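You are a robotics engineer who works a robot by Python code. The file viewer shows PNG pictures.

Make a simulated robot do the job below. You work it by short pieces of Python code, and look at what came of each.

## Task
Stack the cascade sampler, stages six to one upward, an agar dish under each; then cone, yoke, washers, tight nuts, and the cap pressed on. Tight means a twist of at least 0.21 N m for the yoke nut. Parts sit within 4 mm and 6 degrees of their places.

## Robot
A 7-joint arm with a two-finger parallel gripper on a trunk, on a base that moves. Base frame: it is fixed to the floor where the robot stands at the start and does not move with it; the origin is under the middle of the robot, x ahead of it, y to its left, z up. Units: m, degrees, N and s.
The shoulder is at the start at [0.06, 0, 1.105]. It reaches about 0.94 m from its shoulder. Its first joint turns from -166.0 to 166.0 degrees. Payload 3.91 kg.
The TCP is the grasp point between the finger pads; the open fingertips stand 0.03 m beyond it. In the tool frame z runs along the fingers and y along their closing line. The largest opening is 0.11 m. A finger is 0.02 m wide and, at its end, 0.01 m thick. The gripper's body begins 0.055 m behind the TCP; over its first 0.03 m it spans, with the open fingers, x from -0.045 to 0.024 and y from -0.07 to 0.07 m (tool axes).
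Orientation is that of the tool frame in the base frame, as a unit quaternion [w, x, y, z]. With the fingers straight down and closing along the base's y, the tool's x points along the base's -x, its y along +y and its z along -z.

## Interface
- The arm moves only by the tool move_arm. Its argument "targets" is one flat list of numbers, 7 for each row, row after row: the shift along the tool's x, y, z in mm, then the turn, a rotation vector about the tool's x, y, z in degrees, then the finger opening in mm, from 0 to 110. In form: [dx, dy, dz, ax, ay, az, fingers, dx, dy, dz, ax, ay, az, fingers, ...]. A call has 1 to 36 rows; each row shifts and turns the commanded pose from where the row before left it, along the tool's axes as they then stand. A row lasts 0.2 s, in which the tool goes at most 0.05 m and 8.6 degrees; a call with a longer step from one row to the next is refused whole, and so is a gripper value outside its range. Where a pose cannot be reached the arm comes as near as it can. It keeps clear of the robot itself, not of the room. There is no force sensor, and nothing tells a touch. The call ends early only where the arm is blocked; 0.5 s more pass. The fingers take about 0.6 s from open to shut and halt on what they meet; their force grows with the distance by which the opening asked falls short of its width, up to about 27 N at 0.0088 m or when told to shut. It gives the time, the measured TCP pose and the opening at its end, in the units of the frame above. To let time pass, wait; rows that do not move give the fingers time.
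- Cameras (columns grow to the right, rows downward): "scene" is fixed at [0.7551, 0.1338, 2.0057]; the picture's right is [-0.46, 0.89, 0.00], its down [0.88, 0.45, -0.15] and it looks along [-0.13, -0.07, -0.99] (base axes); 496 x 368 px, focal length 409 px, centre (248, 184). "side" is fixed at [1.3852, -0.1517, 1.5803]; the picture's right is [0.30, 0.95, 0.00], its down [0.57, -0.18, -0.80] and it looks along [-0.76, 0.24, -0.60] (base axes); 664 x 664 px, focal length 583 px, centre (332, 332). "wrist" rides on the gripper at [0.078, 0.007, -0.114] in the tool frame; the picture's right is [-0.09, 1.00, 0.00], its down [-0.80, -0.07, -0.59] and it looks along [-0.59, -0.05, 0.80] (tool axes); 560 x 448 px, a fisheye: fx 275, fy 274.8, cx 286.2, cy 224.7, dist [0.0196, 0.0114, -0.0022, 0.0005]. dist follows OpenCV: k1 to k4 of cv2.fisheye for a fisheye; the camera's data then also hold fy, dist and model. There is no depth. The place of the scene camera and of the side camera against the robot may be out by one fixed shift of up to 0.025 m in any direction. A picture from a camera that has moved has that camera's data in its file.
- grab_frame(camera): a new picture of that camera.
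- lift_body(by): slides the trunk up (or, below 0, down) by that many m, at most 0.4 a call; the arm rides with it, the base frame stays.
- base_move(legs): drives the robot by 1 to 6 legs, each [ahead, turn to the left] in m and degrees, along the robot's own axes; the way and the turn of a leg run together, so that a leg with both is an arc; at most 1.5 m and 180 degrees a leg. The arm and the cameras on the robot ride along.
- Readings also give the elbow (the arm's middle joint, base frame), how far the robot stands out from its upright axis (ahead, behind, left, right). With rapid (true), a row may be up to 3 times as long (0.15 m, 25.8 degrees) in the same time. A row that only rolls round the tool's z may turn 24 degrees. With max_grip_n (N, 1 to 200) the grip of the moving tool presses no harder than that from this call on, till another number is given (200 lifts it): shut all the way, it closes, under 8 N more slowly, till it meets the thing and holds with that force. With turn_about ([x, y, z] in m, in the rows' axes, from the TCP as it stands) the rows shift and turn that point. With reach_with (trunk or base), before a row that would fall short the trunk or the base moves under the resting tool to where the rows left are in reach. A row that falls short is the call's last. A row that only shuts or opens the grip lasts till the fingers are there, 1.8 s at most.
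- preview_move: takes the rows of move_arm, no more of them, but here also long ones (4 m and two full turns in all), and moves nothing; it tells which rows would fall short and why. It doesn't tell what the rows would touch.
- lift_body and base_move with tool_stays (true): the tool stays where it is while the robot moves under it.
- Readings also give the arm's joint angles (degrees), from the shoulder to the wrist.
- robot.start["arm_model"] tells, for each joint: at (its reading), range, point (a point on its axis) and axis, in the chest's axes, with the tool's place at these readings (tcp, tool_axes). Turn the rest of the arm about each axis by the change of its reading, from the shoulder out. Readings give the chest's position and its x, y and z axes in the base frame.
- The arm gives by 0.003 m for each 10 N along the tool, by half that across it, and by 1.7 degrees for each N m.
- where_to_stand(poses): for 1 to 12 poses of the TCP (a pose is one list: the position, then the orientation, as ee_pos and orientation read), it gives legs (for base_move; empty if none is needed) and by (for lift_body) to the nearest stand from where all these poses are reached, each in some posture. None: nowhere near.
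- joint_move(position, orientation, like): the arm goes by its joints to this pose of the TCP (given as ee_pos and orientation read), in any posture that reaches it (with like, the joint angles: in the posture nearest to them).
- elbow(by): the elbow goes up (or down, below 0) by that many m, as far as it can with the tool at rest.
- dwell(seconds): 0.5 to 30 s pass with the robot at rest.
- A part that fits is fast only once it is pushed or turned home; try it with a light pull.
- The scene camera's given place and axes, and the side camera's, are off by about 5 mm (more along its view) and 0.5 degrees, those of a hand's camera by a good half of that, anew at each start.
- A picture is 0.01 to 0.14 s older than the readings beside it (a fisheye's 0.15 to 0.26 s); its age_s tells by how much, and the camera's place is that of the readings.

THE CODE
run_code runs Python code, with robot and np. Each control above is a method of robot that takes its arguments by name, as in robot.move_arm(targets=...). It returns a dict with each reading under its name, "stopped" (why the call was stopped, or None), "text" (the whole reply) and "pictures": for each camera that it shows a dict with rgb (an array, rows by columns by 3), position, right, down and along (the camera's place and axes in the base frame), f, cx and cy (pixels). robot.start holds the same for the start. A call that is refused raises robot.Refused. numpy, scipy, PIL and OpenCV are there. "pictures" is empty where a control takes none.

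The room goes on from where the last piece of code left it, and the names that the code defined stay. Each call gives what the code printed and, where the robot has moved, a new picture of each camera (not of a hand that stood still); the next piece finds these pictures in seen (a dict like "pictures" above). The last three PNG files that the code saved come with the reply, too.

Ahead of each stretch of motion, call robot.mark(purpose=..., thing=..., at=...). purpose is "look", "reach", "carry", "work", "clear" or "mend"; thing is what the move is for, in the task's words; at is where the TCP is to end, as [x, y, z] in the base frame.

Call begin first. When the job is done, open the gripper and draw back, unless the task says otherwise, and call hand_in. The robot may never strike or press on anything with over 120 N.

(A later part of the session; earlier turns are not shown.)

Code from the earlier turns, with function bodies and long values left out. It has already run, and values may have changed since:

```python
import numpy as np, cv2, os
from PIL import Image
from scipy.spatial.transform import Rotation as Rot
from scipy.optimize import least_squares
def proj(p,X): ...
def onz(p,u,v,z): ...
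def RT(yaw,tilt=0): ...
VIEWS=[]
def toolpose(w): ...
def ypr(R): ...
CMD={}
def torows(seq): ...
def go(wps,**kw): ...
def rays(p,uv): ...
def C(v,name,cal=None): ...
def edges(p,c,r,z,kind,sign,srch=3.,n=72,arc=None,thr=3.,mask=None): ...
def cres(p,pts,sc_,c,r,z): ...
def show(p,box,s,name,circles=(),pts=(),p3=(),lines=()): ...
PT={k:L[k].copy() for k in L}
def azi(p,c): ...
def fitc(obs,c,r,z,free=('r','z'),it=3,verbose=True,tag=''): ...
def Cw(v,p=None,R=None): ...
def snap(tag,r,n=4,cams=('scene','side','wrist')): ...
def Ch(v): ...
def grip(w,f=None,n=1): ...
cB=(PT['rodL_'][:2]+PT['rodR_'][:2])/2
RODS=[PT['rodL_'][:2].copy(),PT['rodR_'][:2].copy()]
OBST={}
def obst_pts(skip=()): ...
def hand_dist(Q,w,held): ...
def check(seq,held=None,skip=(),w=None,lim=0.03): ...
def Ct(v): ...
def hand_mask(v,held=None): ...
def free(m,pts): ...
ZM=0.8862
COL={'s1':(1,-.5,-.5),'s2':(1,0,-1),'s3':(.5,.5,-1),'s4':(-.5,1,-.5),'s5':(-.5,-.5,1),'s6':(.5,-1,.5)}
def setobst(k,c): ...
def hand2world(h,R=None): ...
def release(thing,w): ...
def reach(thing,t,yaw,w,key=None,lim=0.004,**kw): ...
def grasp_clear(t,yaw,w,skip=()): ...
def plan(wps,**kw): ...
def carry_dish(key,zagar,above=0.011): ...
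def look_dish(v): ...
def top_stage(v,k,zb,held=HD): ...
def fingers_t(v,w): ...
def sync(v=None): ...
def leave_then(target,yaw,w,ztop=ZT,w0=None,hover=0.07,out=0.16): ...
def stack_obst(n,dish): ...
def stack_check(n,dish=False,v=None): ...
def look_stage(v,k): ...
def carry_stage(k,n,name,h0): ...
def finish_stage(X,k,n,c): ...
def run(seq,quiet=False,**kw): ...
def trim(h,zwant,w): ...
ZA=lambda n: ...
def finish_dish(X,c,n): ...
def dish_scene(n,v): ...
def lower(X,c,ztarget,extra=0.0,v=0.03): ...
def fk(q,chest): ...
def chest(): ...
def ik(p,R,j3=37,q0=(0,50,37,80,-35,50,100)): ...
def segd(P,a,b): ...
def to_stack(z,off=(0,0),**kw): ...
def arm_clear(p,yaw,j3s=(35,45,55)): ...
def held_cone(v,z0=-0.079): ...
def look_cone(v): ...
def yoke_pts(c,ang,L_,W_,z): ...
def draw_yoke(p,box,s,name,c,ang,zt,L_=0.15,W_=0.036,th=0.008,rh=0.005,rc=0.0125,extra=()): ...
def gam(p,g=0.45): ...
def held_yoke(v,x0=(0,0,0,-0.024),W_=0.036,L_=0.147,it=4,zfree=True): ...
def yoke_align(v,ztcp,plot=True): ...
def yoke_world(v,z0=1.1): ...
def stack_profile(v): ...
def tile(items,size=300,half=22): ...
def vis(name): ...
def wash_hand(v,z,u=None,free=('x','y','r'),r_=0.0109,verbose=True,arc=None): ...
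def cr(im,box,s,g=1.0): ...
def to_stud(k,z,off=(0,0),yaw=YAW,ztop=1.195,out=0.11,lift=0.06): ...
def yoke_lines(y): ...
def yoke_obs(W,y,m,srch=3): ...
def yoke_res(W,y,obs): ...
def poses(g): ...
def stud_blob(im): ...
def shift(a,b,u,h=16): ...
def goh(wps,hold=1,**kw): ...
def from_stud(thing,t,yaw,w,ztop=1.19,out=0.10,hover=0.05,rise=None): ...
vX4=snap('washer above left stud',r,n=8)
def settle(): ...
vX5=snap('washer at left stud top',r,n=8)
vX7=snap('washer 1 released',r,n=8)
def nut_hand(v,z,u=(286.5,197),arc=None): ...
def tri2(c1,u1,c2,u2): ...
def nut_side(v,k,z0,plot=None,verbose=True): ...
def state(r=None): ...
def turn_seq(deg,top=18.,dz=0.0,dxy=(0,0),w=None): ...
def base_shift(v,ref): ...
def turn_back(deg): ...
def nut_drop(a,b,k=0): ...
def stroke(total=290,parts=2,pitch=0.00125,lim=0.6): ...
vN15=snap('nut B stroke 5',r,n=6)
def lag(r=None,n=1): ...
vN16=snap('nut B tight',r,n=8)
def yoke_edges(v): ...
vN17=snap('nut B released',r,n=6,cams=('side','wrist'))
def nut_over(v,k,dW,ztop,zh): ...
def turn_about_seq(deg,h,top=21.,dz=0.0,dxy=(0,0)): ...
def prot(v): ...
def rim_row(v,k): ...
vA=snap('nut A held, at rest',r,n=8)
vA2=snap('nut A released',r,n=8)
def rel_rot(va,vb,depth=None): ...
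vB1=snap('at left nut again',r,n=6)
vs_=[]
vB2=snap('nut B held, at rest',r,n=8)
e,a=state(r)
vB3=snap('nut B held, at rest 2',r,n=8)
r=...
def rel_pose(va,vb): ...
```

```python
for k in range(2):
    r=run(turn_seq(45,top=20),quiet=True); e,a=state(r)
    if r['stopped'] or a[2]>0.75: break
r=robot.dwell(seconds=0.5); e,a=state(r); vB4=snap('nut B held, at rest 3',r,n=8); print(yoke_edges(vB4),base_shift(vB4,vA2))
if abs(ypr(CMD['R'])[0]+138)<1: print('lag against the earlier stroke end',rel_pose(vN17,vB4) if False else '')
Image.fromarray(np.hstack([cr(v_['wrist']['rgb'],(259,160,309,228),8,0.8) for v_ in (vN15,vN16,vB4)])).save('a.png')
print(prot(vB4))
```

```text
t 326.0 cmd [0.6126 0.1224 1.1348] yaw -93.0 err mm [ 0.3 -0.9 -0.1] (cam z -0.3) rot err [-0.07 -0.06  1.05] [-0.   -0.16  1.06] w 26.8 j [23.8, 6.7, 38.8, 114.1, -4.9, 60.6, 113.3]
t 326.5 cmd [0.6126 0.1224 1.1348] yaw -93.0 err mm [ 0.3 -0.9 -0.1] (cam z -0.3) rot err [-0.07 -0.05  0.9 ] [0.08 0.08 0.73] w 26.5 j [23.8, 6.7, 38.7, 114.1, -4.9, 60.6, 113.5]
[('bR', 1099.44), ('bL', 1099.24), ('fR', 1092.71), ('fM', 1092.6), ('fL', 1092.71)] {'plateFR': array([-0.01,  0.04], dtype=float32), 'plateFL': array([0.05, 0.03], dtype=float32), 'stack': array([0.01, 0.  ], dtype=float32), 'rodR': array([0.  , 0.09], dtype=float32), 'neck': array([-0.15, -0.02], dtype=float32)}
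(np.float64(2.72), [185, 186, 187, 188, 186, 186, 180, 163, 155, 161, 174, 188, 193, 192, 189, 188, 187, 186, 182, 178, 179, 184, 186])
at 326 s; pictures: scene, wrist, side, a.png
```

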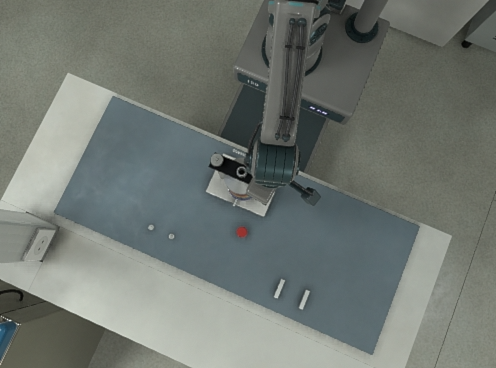

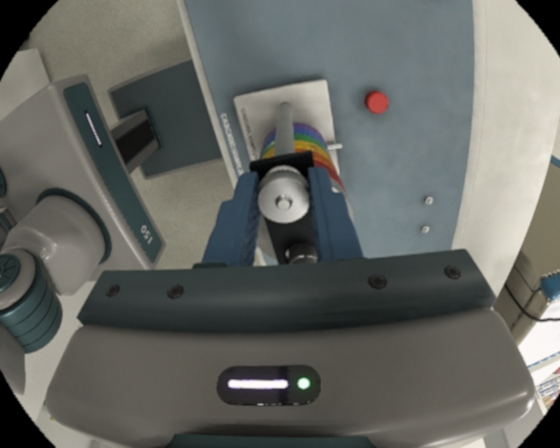

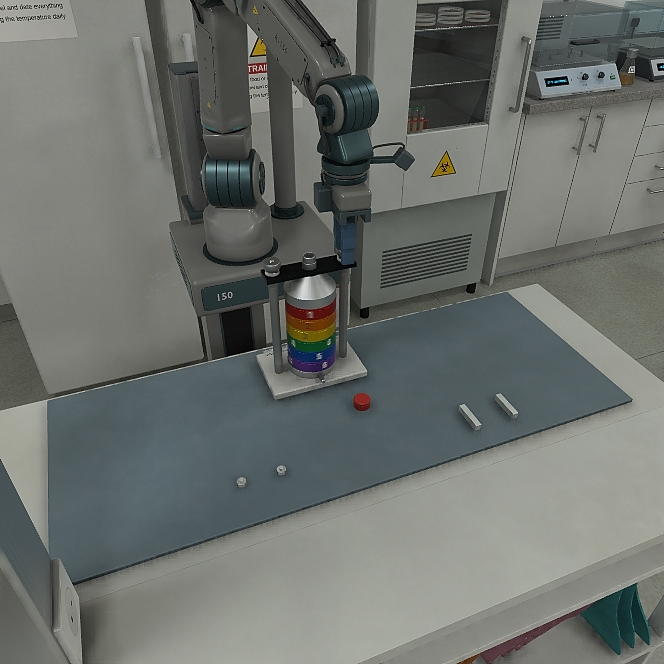

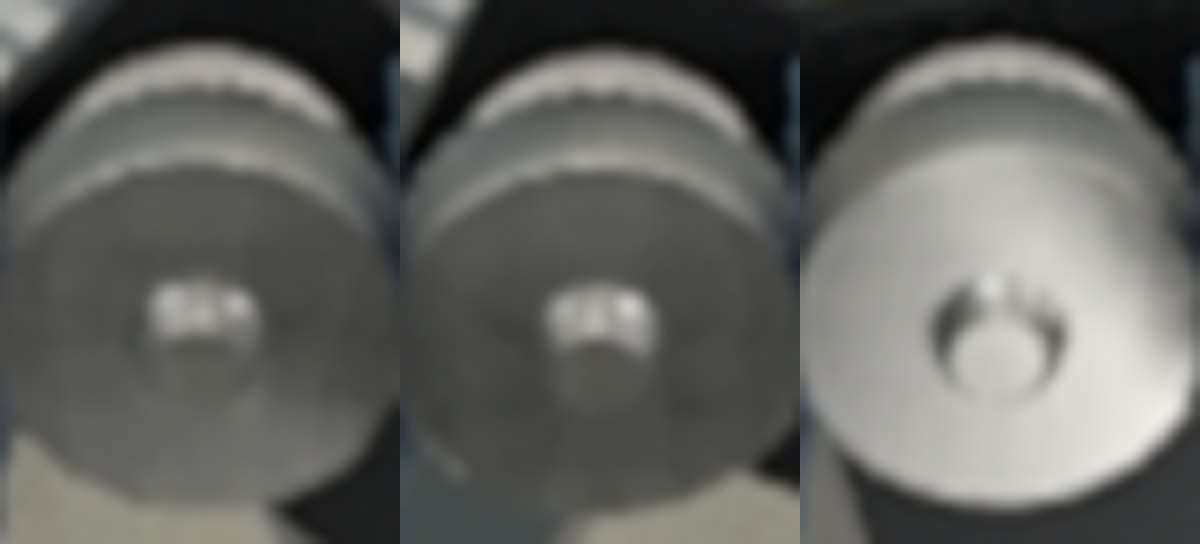

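```python
r=release('nut',42); state(r); vB5=snap('nut B released 2',r,n=10)
print('B release',rel_rot(vB4,vB5),rel_pose(vB5,vB4),yoke_edges(vB5))
Sd=C(vB5,'side'); Sc=C(vB5,'scene')
xc,E=fitc([(Sd,COL['s1'],-1,2,[(80,280)]),(Sc,COL['s1'],-1,2,None)],PT['cap'],0.0135,0.901,free=('x','y','r','z'),tag='cap top')
xb,E=fitc([(Sd,COL['s1'],-1,2,[(-70,70)])],xc[:2],xc[2],ZM,free=('z',),tag='cap bottom')
u=proj(Sd,np.r_[xc[:2],0.895]); a=show(Sd,(int(u[0])-15,int(u[1])-15,int(u[0])+15,int(u[1])+15),20,None,circles=[(xc[:2],xc[2],xc[3]),(xc[:2],xc[2],xb[3])])
b=tile([(Cw(VIEWS[40]),PT['cap']-[0,0,0.006])],size=600,half=40)
Image.fromarray(np.hstack([a,b])).save('a.png')
u=proj(Sd,np.r_[cB,1.11]); show(Sd,(u[0]-22,u[1]-18,u[0]+22,u[1]+20),24,'b.png',circles=[(cB+[0.002,0],0.0097,1.1203),(cB+[0.002,0],0.0105,1.110),(cB+[0.002,0],0.0112,1.0993)])
for yw in (-48,-85,-20): print(yw,arm_clear(np.r_[xc[:2],0.92],yw,(25,35,45,55)),grasp_clear(np.r_[xc[:2],0.9205],yw,44,skip=('cap',)))
```

```text
t 327.0 cmd [0.6126 0.1224 1.1348] yaw -93.0 err mm [ 0.6 -0.1 -0.3] (cam z -0.5) rot err [-0.11 -0.14  0.47] [-0.16  0.    0.41] w 42.3 j [23.7, 6.8, 38.7, 114.1, -4.9, 60.7, 114.0]
B release (array([ 0.01, -0.02, -0.42]), 47, np.float64(0.13)) (array([0.4, 0. , 0.4]), array([ 0.02, -0.01,  0.44]), 18, 11, np.float64(0.12)) [('bR', 1099.38), ('bL', 1099.25), ('fR', 1092.7), ('fM', 1092.6), ('fL', 1092.71)]
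cap top [0.7281 0.1164 0.0135 0.9011] n 122 med 0.05 sd mm [0.14 0.1  0.08 0.22]
cap bottom [0.7281 0.1164 0.0135 0.8866] n 35 med 0.1 sd mm [0.15]
-48 [[0.092, 0.115], [0.094, 0.107], [0.096, 0.098], [0.098, 0.085]] [('stack', np.float64(15.9))]
-85 [[0.092, 0.115], [0.094, 0.107], [0.096, 0.098], [0.098, 0.085]] [('stack', np.float64(15.3))]
-20 [[0.092, 0.115], [0.094, 0.107], [0.096, 0.098], [0.098, 0.085]] []
at 327 s; pictures: scene, wrist, side, a.png, b.png
```

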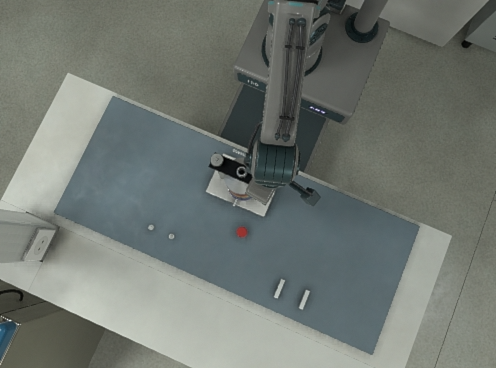

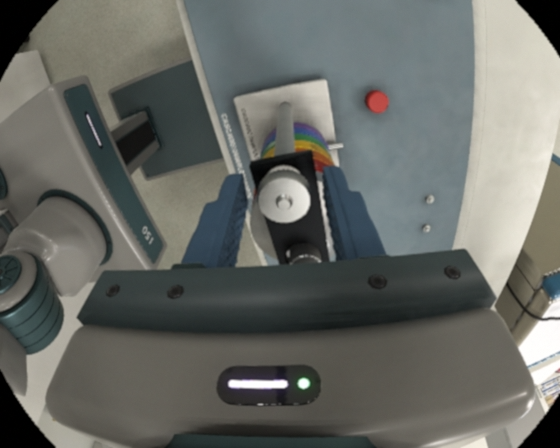

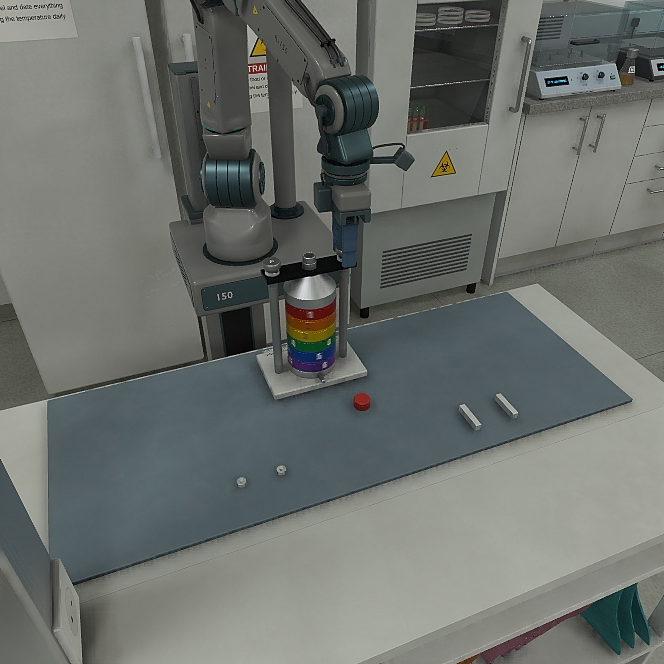

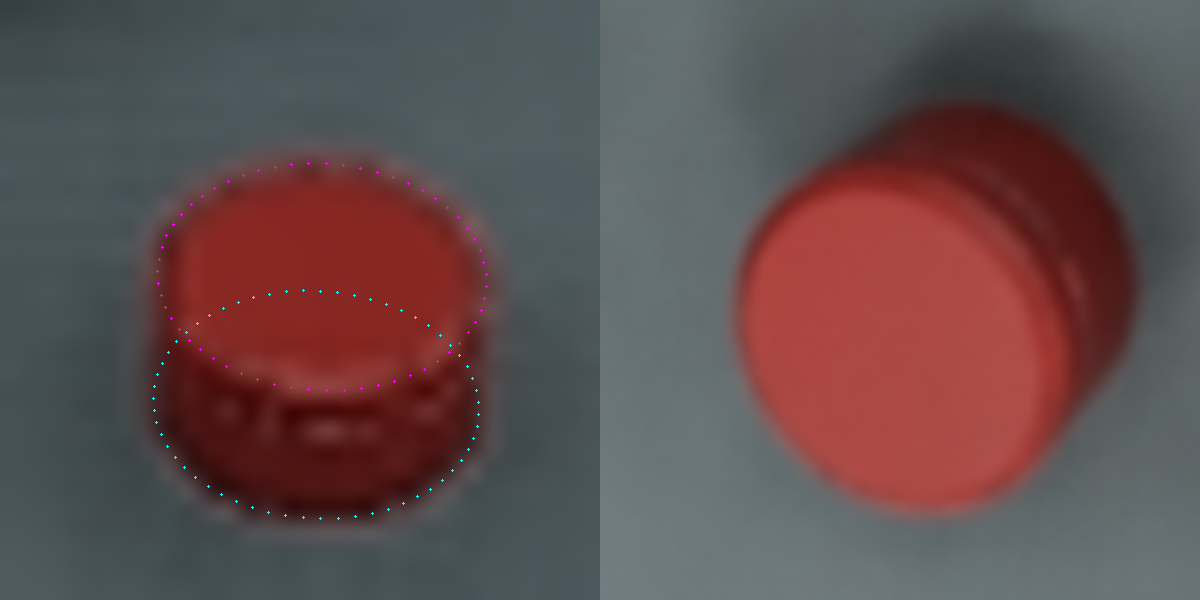

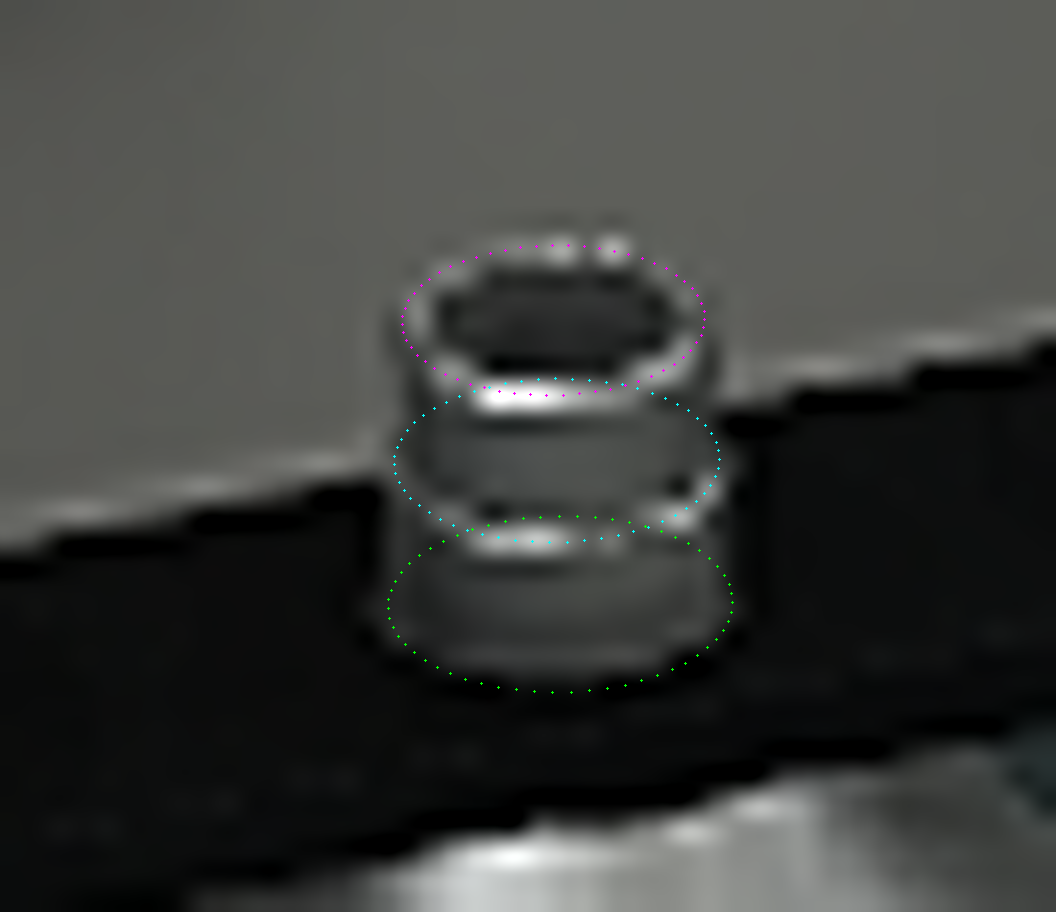

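```python
tc=np.array([xc[0]+0.001,xc[1]+0.0005,0.9192])
def minclear(p,yaw,w,skip=('cap',)):
    O=obst_pts(skip); R=RT(yaw); best=(1,)
    for z in np.arange(p[2],1.19,0.01):
        for k,Pn in O.items():
            for part,d in hand_dist((Pn-np.r_[p[:2],z])@R,w,None).items():
                if d.min()<best[0]: best=(d.min(),k,part,round(z,3))
    return round(best[0]*1000,1),best[1:]
for yw in (-130,-120,-110,-93,-70,-48,-35,-25,-15): print(yw,minclear(tc,yw,42))
for j3 in (25,35,45):
    q,J=ik(tc,RT(-30),j3); print(q.round(0),[np.round(J[i],3).tolist() for i in (3,5)])
```

```text
-130 (np.float64(32.8), ('stack', 'wrist', np.float64(0.919)))
-120 (np.float64(32.1), ('yoke', 'body', np.float64(0.999)))
-110 (np.float64(28.6), ('stack', 'body', np.float64(0.919)))
-93 (np.float64(17.8), ('stack', 'body', np.float64(0.919)))
-70 (np.float64(20.0), ('stack', 'body', np.float64(0.919)))
-48 (np.float64(17.0), ('stack', 'body', np.float64(0.919)))
-35 (np.float64(17.6), ('stack', 'body', np.float64(0.919)))
-25 (np.float64(18.9), ('yoke', 'cam', np.float64(0.959)))
-15 (np.float64(1.6), ('yoke', 'cam', np.float64(0.959)))
[ 11.  41.  25. 104. -25.  40.  62.] [[0.507, -0.005, 1.368], [0.729, 0.117, 1.124]]
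[ 18.  44.  35. 104. -35.  43.  70.] [[0.514, -0.036, 1.357], [0.729, 0.117, 1.124]]
[ 25.  48.  45. 104. -45.  48.  77.] [[0.522, -0.069, 1.34], [0.729, 0.117, 1.124]]
at 327 s; pictures: none, as the robot has not moved
```

```python
here=CMD['p'].copy()
wp=[([*here[:2],1.18],-96,None),([*tc[:2],1.18],-110,42),(tc+[0,0,0.03],-110,42),(tc,-110,42)]
seq=plan(wp,v=0.2,acc=0.4); check(seq,lim=0.04)
pr=robot.preview_move(targets=torows(seq[:36]))['text']; print(len(seq),pr); assert 'every row' in pr
robot.mark(purpose='reach',thing='cap',at=list(map(float,tc)))
run(seq,quiet=True); r=settle()
vC=snap('at cap',r,n=6); H=Ch(vC)
def cap_hand(v,z,arc=None,free=('x','y','r'),r_=0.013):
    H=Ch(v); x,E=fitc([(H,COL['s1'],-1,4,arc or [(95,265)])],[0,0],r_,z,free=free,tag='cap top in hand'); return x
x=cap_hand(vC,-0.0185)
xb,E=fitc([(H,COL['s1'],-1,4,[(-70,70)])],x[:2],x[2],-0.033,free=('z',),tag='  bottom')
show(H,(230,140,340,235),10,'a.png',circles=[(x[:2],x[2],x[3]),(x[:2],x[2],xb[3])])
print(base_shift(vC,vB5))
```

```text
clearances mm: [(('nutL', 'fing'), np.float64(5.1), [0.616, 0.122, 1.155]), (('cap', 'fing'), np.float64(6.8), [0.729, 0.117, 0.928]), (('yoke', 'fing'), np.float64(10.2), [0.613, 0.122, 1.14]), (('rods', 'fing'), np.float64(13.5), [0.616, 0.122, 1.155]), (('stack', 'body'), np.float64(28.6), [0.729, 0.117, 0.956]), (('yoke', 'body'), np.float64(30.4), [0.729, 0.117, 0.995]), (('stack', 'wrist'), np.float64(32.8), [0.729, 0.117, 0.919])]
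13 every row is in reach
t 330.6 cmd [0.7291 0.1169 0.9192] [-110.    0.    0.] | cam-derived [0.7269 0.1141 0.9183] [-109.38   -0.01   -0.08] | read [0.7266, 0.118, 0.9195] w 0.0423 j [12.2, 41.3, 26.8, 104.6, -27.2, 40.5, 143.5] chest z 1.104
cap top in hand [ 0.      0.0008  0.0134 -0.0185] n 42 med 0.1 sd mm [0.12 0.05 0.09]
  bottom [ 0.      0.0008  0.0134 -0.0353] n 35 med 0.21 sd mm [0.15]
{'plateFR': array([-0.21,  0.23], dtype=float32), 'plateFL': array([3.63, 3.93], dtype=float32), 'stack': array([0.01, 0.05], dtype=float32), 'rodR': array([-0.09, -1.41], dtype=float32), 'neck': array([-0.11,  0.01], dtype=float32)}
at 331 s; pictures: scene, wrist, side, a.png
```

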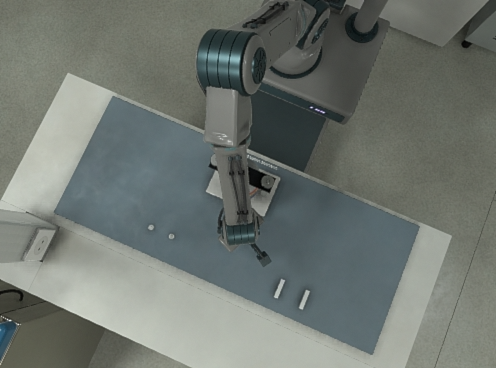

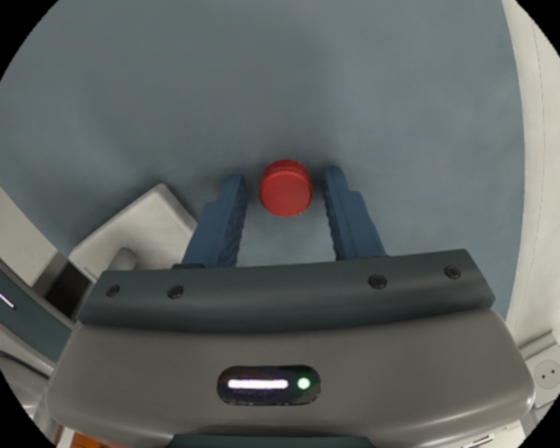

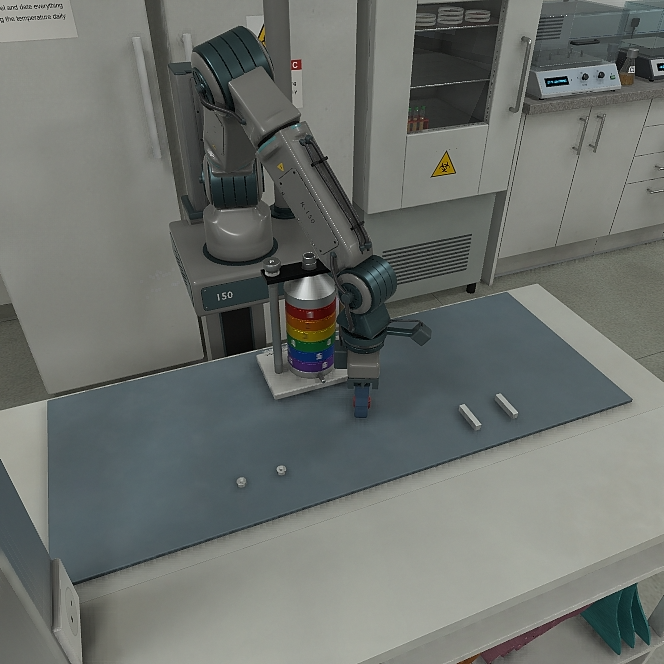

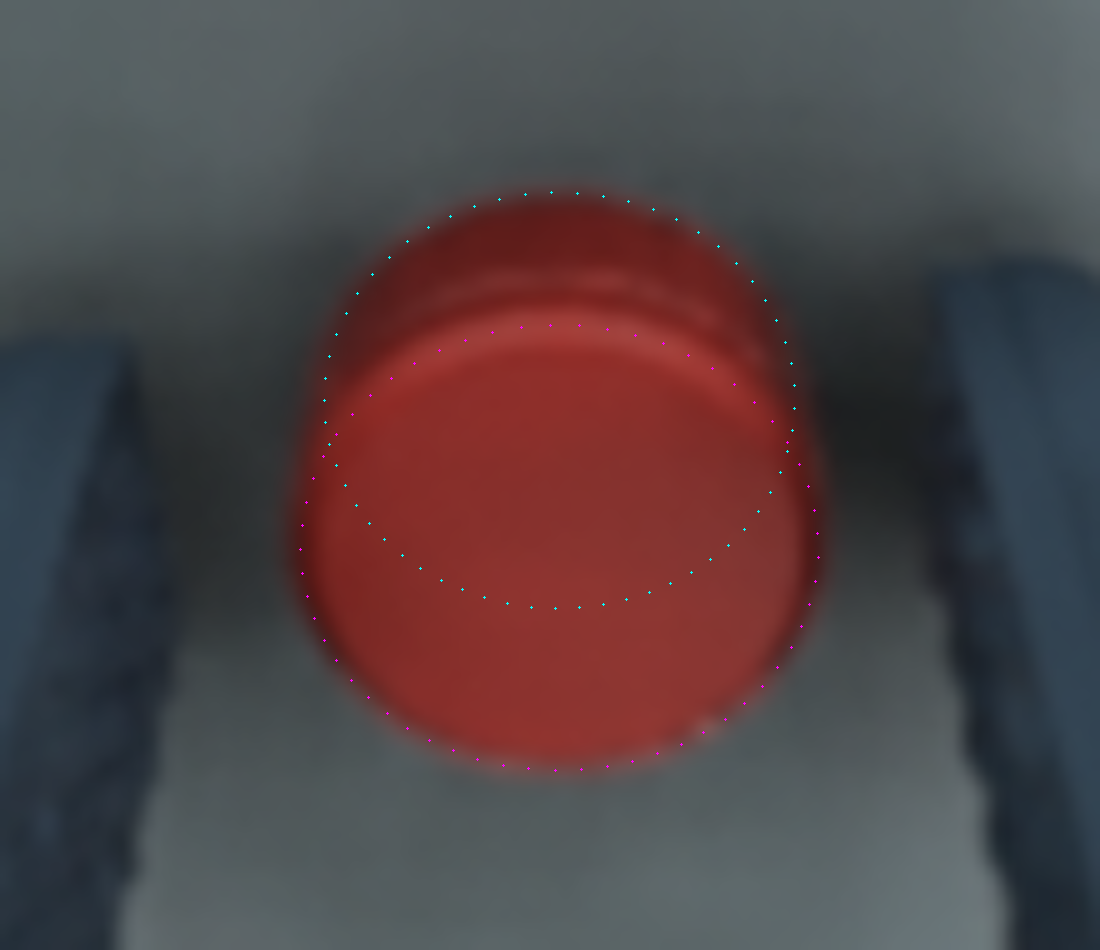

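```python
r=grip(0,25); assert 0.022<r['width']<0.029
vC2=snap('cap gripped',r,n=6); x=cap_hand(vC2,-0.0185,arc=[(120,240)],free=('x','y'),r_=0.0134); assert np.abs(x[:2]).max()<0.0025
# the neck's place from the last wrist pictures, each referred to the nut under the hand
NK=[]
for v_,k in ((vA2,1),(vB1,0),(vB2,0)):
    p,R=toolpose(v_['wrist']); W=Cw(v_,p,R)
    xn,_=fitc([(W,'lum',1,3,None)],cB+[0.0015,0],0.0077,1.1200,free=('x','y','r'),verbose=False); NK.append(xn[:2]-cB)
print('neck - cB',np.round(np.array(NK)*1000,1).tolist())
OBST.pop('cap',None)
here=CMD['p'].copy(); c=cB+[0.0017,0.0004]
wp=[([*here[:2],1.09],-110,None),([*here[:2],1.195],-88,None),([*c,1.195],-28,None),([*c,1.16],-15,None)]
seq=plan(wp,om=42,acc=0.4); check(seq,held=(0.0135,0.017,0.035),w=27,lim=0.035)
pr=robot.preview_move(targets=torows(seq[:36]))['text']; print(len(seq),pr); assert 'every row' in pr
robot.mark(purpose='carry',thing='cap',at=[*map(float,c),1.142])
run(seq,quiet=True); r=settle()
vC3=snap('cap above neck',r,n=8)
Image.fromarray(cr(vC3['wrist']['rgb'],(230,120,340,230),9,0.7)).save('a.png')
Sd=C(vC3,'side'); u=proj(Sd,np.r_[cB,1.122]); show(Sd,(u[0]-24,u[1]-24,u[0]+24,u[1]+22),21,'b.png',circles=[(cB+[0.002,0],0.0135,1.1415),(cB+[0.002,0],0.0135,1.1265),(cB+[0.002,0],0.0105,1.110)])
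```

```text
t 331.4 cmd [0.7291 0.1169 0.9192] [-110.    0.    0.] | cam-derived [0.727  0.1142 0.9181] [-109.38   -0.01   -0.08] | read [0.7266, 0.1181, 0.9194] w 0.0269 j [12.2, 41.4, 26.8, 104.6, -27.2, 40.5, 143.5] chest z 1.104
cap top in hand [ 0.0011 -0.0004  0.0134 -0.0185] n 30 med 0.11 sd mm [0.06 0.08]
neck - cB [[1.2, -1.5], [3.5, 1.8], [3.7, -1.4]]
clearances mm: [(('stack', 'held'), np.float64(4.8), [0.619, 0.062, 1.16]), (('stack', 'fing'), np.float64(10.0), [0.619, 0.062, 1.16]), (('nutL', 'fing'), np.float64(22.2), [0.619, 0.062, 1.16]), (('nutR', 'fing'), np.float64(22.7), [0.619, 0.062, 1.16]), (('yoke', 'held'), np.float64(25.5), [0.619, 0.062, 1.16]), (('stack', 'body'), np.float64(28.6), [0.729, 0.117, 0.924]), (('yoke', 'body'), np.float64(30.4), [0.729, 0.117, 1.031])]
18 every row is in reach
t 335.9 cmd [0.6185 0.0617 1.16  ] [-15.   0.   0.] | cam-derived [0.617  0.0622 1.1605] [-14.48   0.14  -0.28] | read [0.6172, 0.0625, 1.1599] w 0.0268 j [46.4, 4.9, 52.6, 112.4, -4.4, 65.0, 26.8] chest z 1.104
at 336 s; pictures: scene, wrist, side, a.png, b.png
```

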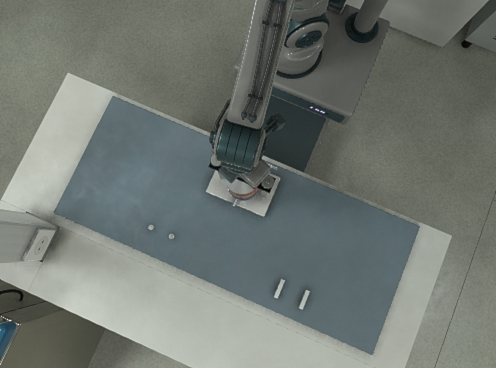

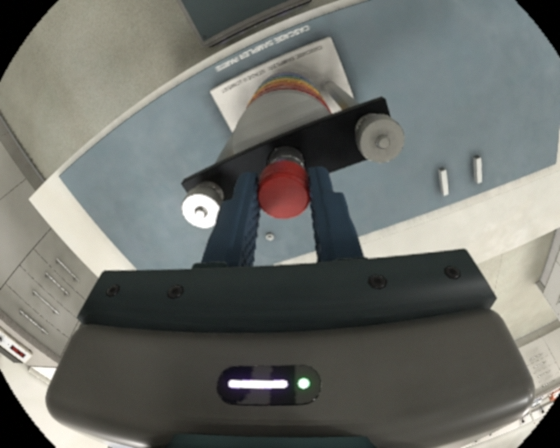

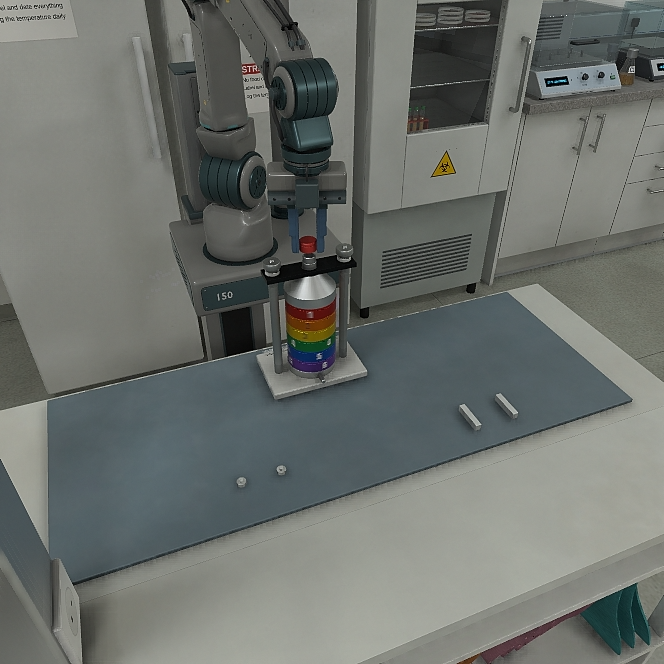

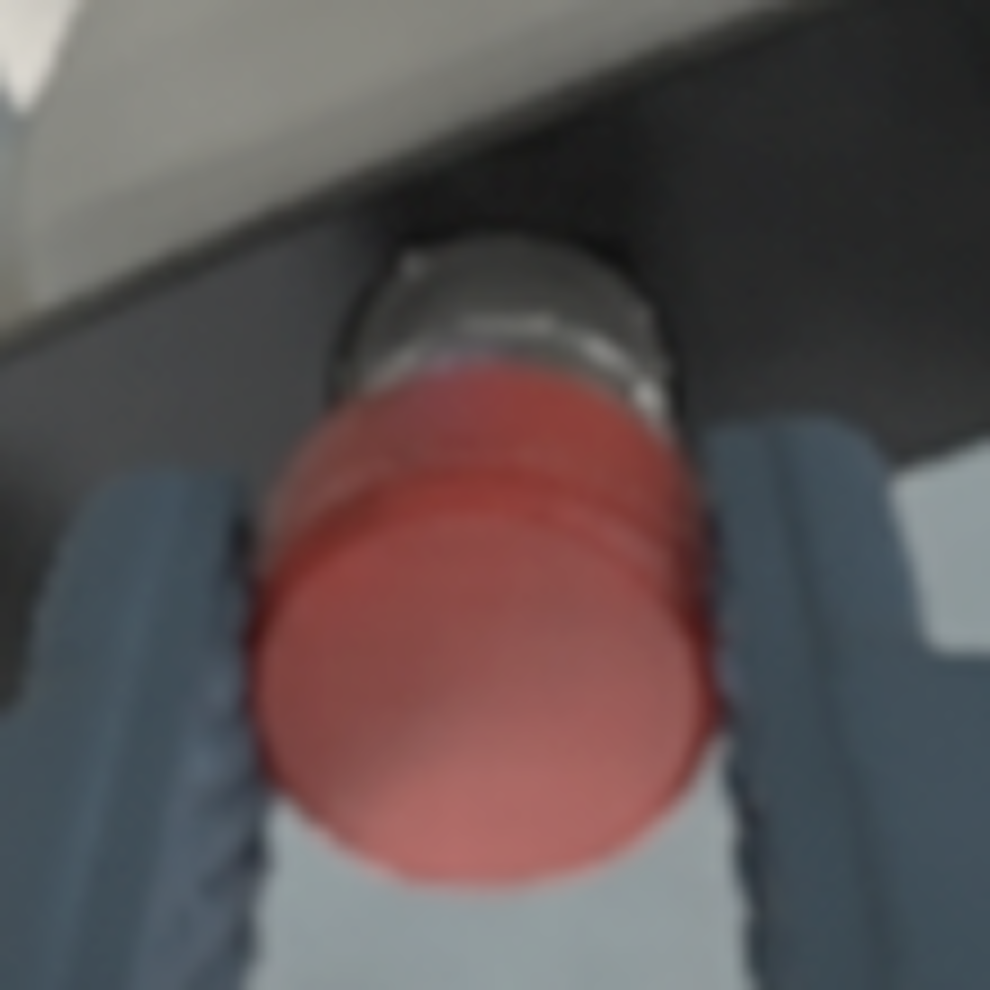

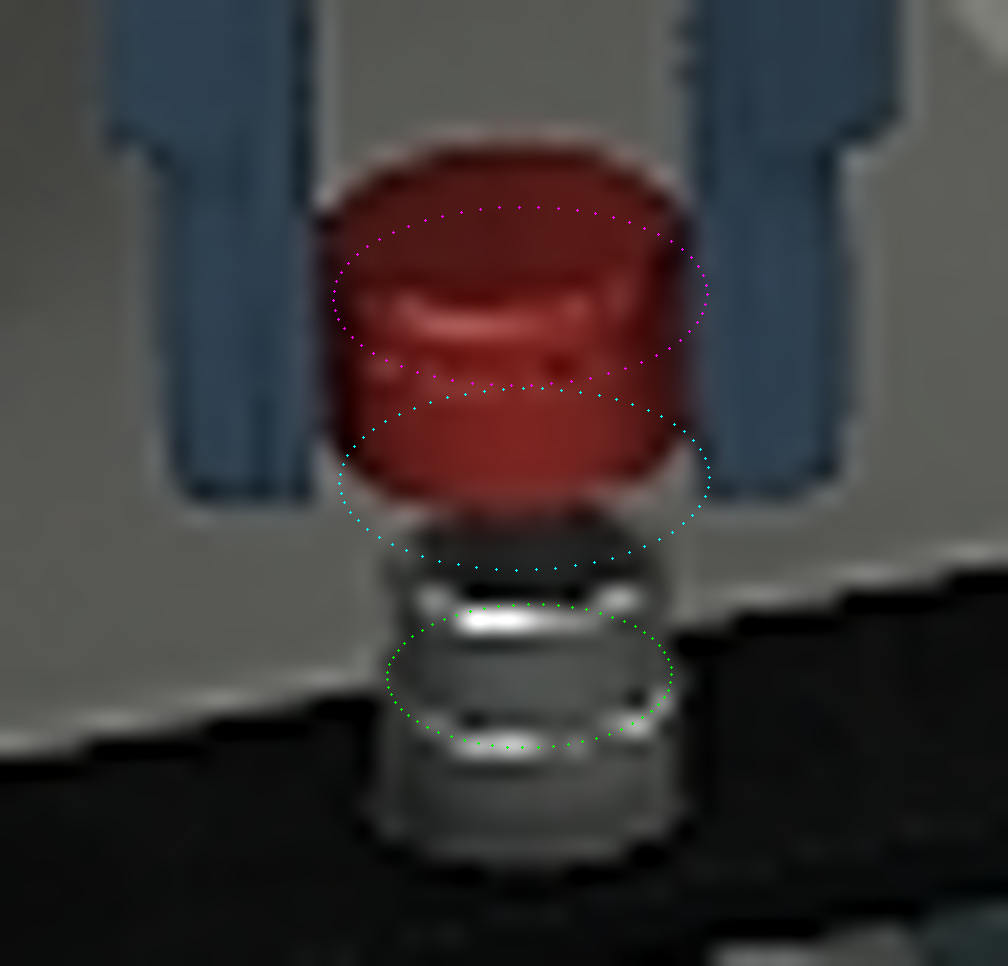

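```python
ZN=1.1208
def loc_nuts(v,plot=None,zfix=None):
    p,R=toolpose(v['wrist']); m=hand_mask(v,(0.0135,0.012,0.035)); x=np.zeros(6)
    def pose(x): return p+x[:3],Rot.from_rotvec(x[3:]).as_matrix()@R
    for it,sr in enumerate((4,3,2)):
        W=Cw(v,*pose(x)); E=[]
        for k in (0,1):
            a0=azi(W,np.array(RODS[k][:2])); under=np.linalg.norm(p[:2]-RODS[k][:2])<0.01
            best=None
            for sg in (-1,1):
                pts,s,a=edges(W,RODS[k][:2],0.0135,ZN-0.0003,'lum',sg,sr,n=36,arc=(a0+(125 if under else 95),a0+(235 if under else 265)),thr=4)
                ok=np.ones(len(pts),bool) if under else free(m,pts)
                if best is None or ok.sum()>len(best[0]): best=(pts[ok],s[ok])
            E.append((k,0.0135,ZN-0.0003,*best))
            pts,s,a=edges(W,RODS[k][:2],0.0108,1.0998,'lum',-1,sr,n=20,arc=(a0-50,a0+50),thr=6); ok=np.ones(len(pts),bool) if under else free(m,pts)
            E.append((k,0.0108,1.0998,pts[ok],s[ok]))
        def f(x):
            W=Cw(v,*pose(x)); return np.concatenate([cres(W,pts,s,RODS[k][:2],r_,z_)*(1 if r_>0.012 else 0.4) for k,r_,z_,pts,s in E if len(pts)]+[x[:3]/[0.002,0.002,0.0007],x[3:]/0.002])
        x=least_squares(f,x,loss='cauchy',f_scale=.5,x_scale=1e-3).x
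    W=Cw(v,*pose(x)); print(v['tag'],'shift',(x[:3]*1000).round(1),np.degrees(x[3:]).round(2),[len(e[3]) for e in E],np.median(np.abs(f(x))).round(2))
    if plot: show(W,(160,90,420,240),5,plot,circles=[(RODS[k][:2],r_,z_) for k in (0,1) for r_,z_ in((0.0135,ZN-0.0003),(0.0031,1.1238))],pts=[e[3] for e in E if len(e[3])])
    return W
Ws=[loc_nuts(v_) for v_ in (vA2,vB1,vB2)]
for W in Ws:
    xn,_=fitc([(W,'lum',1,3,None)],cB+[0.002,0],0.0077,1.1201,free=('x','y','r'),verbose=False); print('  neck - cB',((xn[:2]-cB)*1000).round(1),xn[2].round(4))
xn,_=fitc([(W,'lum',1,3,None) for W in Ws]+[(C(vB5,'side'),'lum',1,1.5,None)]*3,cB+[0.002,0],0.0077,1.1201,free=('x','y','r','z'),tag='neck'); print((xn[:2]-cB)*1000)
W=loc_nuts(vC3,'a.png'); Sd=C(vC3,'side')
xt,_=fitc([(W,COL['s1'],-1,4,[(125,235)]),(Sd,COL['s1'],-1,4,[(115,245)])],cB,0.0134,1.144,free=('x','y','z'),tag='cap top'); print((xt[:2]-xn[:2])*1000)
xb,_=fitc([(W,COL['s1'],-1,4,[(-65,65)]),(Sd,COL['s1'],-1,4,[(-70,70)])],xt[:2],0.0134,1.129,free=('x','y','z'),tag='cap bottom'); print((xb[:2]-xn[:2])*1000)
show(W,(230,120,340,230),9,'c.png',circles=[(xt[:2],xt[2],xt[3]),(xb[:2],xb[2],xb[3]),(xn[:2],0.0105,1.11),(xn[:2],0.011,1.0995)])
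u=proj(Sd,np.r_[cB,1.122]); show(Sd,(u[0]-24,u[1]-24,u[0]+24,u[1]+22),21,'b.png',circles=[(xt[:2],xt[2],xt[3]),(xb[:2],xb[2],xb[3]),(xn[:2],0.0105,1.11),(xn[:2],0.011,1.0995)])
```

```text
nut A released shift [ 1.4  1.9 -0.2] [ 0.01 -0.    0.12] [21, 20, 14, 20] 0.12
at left nut again shift [-1.6 -1.6  0.3] [-0.02 -0.    0.01] [12, 20, 36, 20] 0.2
nut B held, at rest shift [-0.8  0.5 -1.5] [-0.02 -0.    0.01] [36, 20, 10, 20] 0.16
  neck - cB [2.7 0.2] 0.008
  neck - cB [2.  0.2] 0.0079
  neck - cB [1.9 0.3] 0.0077
neck [0.6189 0.0615 0.0078 1.1201] n 432 med 0.1 sd mm [0.03 0.02 0.02 0.03]
[2.0378 0.1743]
cap above neck shift [-0.2 -0.7  0.6] [-0.   -0.01 -0.01] [10, 20, 21, 11] 0.19
cap top [0.6162 0.0612 0.0134 1.145 ] n 59 med 0.1 sd mm [0.08 0.09 0.09]
[-2.6638 -0.2613]
cap bottom [0.6155 0.0614 0.0134 1.1297] n 67 med 0.2 sd mm [0.09 0.1  0.12]
[-3.3272 -0.0416]
at 336 s; pictures: a.png, c.png, b.png
```

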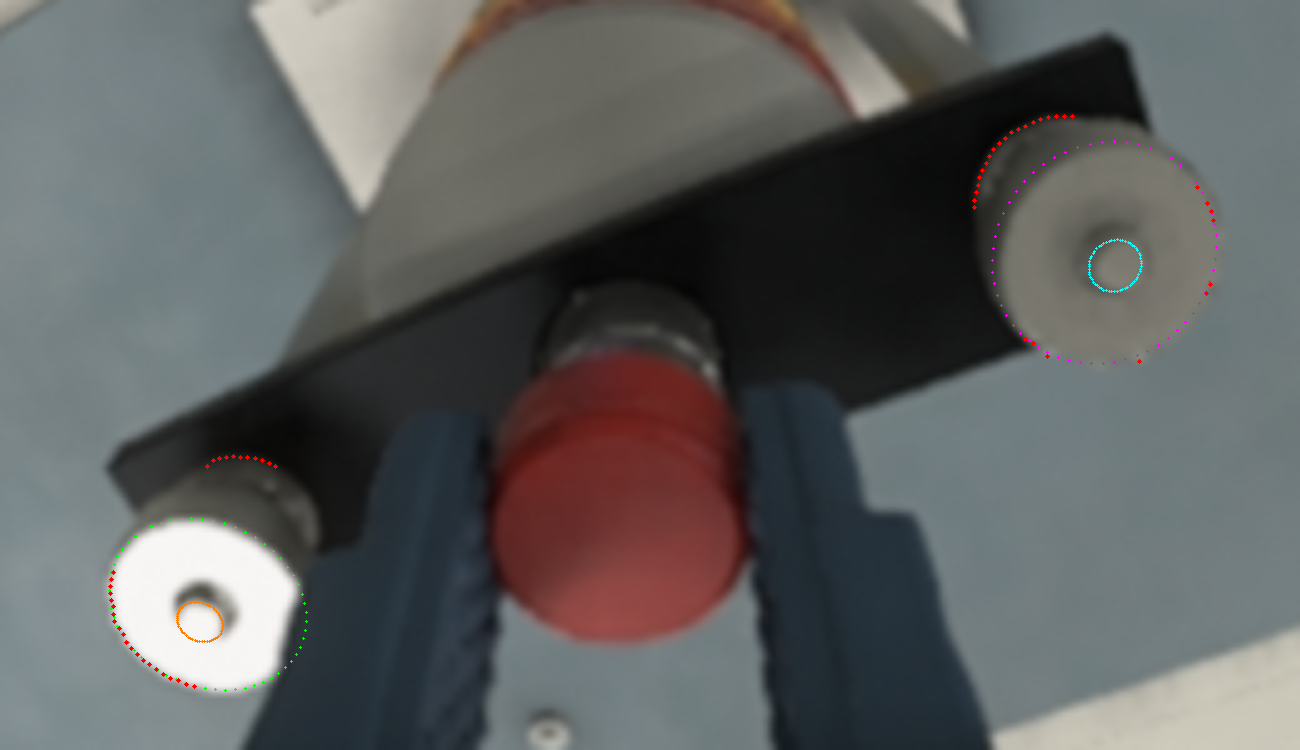

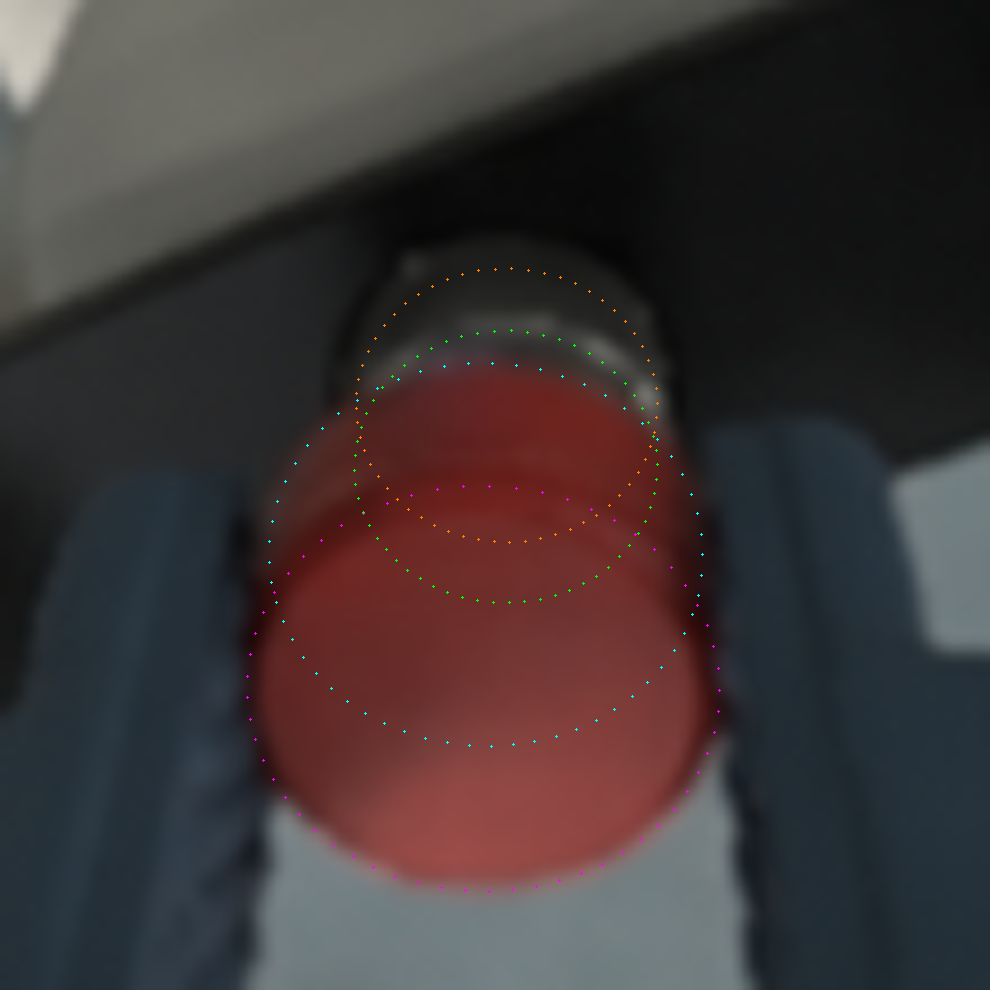

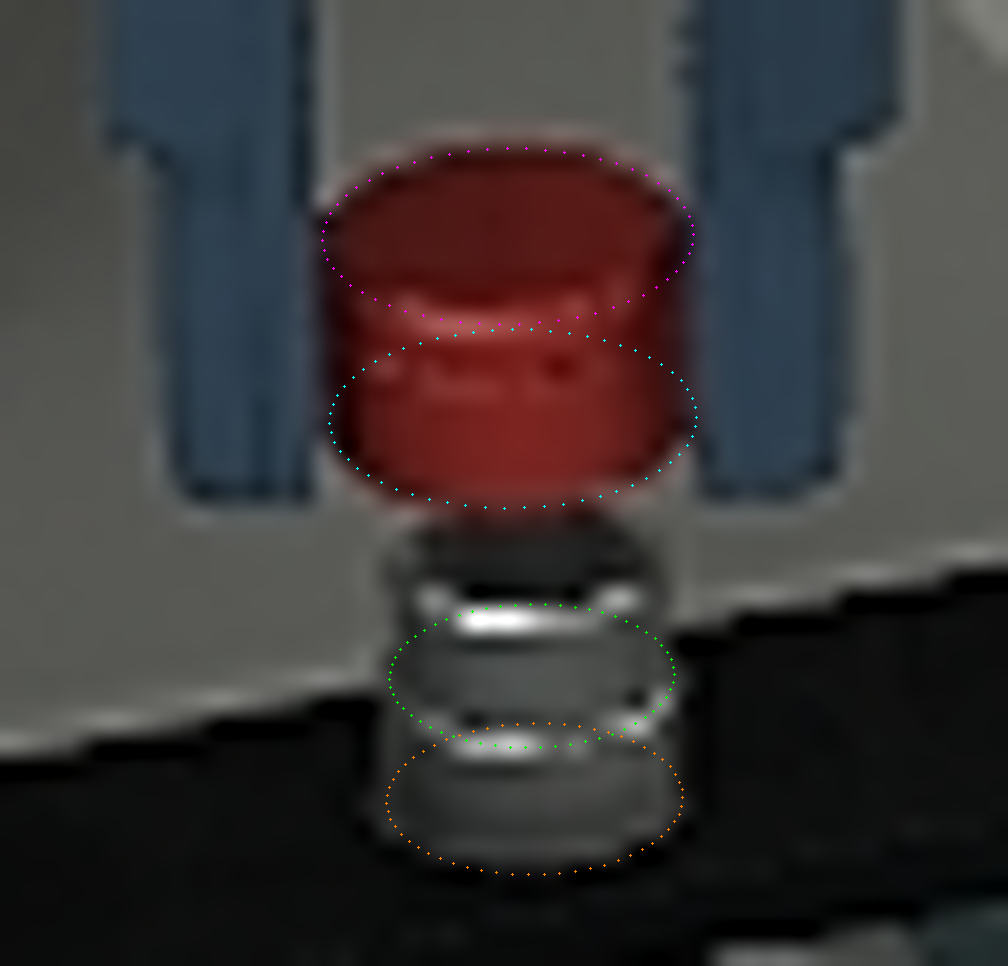

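```python
NECKC=xn[:2].copy()
def cap_world(v,zt,plot=True):
    W=loc_nuts(v); Sd=C(v,'side')
    xt,_=fitc([(W,COL['s1'],-1,4,[(125,235)]),(Sd,COL['s1'],-1,4,[(115,245)])],NECKC,0.0134,zt,free=('x','y','z'),verbose=False)
    xb,_=fitc([(W,COL['s1'],-1,4,[(-65,65)]),(Sd,COL['s1'],-1,4,[(-70,70)])],xt[:2],0.0134,xt[3]-0.0153,free=('x','y','z'),verbose=False)
    print('cap top off',((xt[:2]-NECKC)*1000).round(1),'z %.4f'%xt[3],'| bottom off',((xb[:2]-NECKC)*1000).round(1),'z %.4f'%xb[3])
    xh,_=fitc([(Ch(v),COL['s1'],-1,4,[(125,235)])],[0.0,0],0.0134,-0.0165,free=('x','y'),verbose=False); print('   in hand',(xh[:2]*1000).round(2))
    if plot:
        show(W,(230,130,340,230),8,'a.png',circles=[(xt[:2],xt[2],xt[3]),(xb[:2],xb[2],xb[3])])
        u=proj(Sd,np.r_[cB,1.118]); show(Sd,(u[0]-24,u[1]-22,u[0]+24,u[1]+20),18,'b.png',circles=[(xt[:2],xt[2],xt[3]),(xb[:2],xb[2],xb[3])])
    return xt,xb
here=CMD['p'].copy(); d=np.array([0.0026,0.0,-0.0078])
go([(here+d*[1,1,0.45],None,None),(here+d,None,None)],v=0.03,acc=0.3,quiet=True); r=settle()
vC4=snap('cap at neck rim',r,n=8); xt,xb=cap_world(vC4,1.1375)
```

```text
t 337.3 cmd [0.6211 0.0617 1.1522] [-15.   0.   0.] | cam-derived [0.6202 0.061  1.1544] [-14.58   0.14  -0.3 ] | read [0.6203, 0.0624, 1.1546] w 0.0268 j [45.7, 6.1, 52.6, 112.7, -5.6, 63.9, 27.9] chest z 1.104
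cap at neck rim shift [-0.8  1.  -0.7] [-0.   -0.01  0.  ] [15, 20, 23, 13] 0.2
cap top off [0.1 0.1] z 1.1374 | bottom off [-0.5  0.3] z 1.1221
   in hand [-0.17 -0.34]
at 337 s; pictures: scene, wrist, side, a.png, b.png
```

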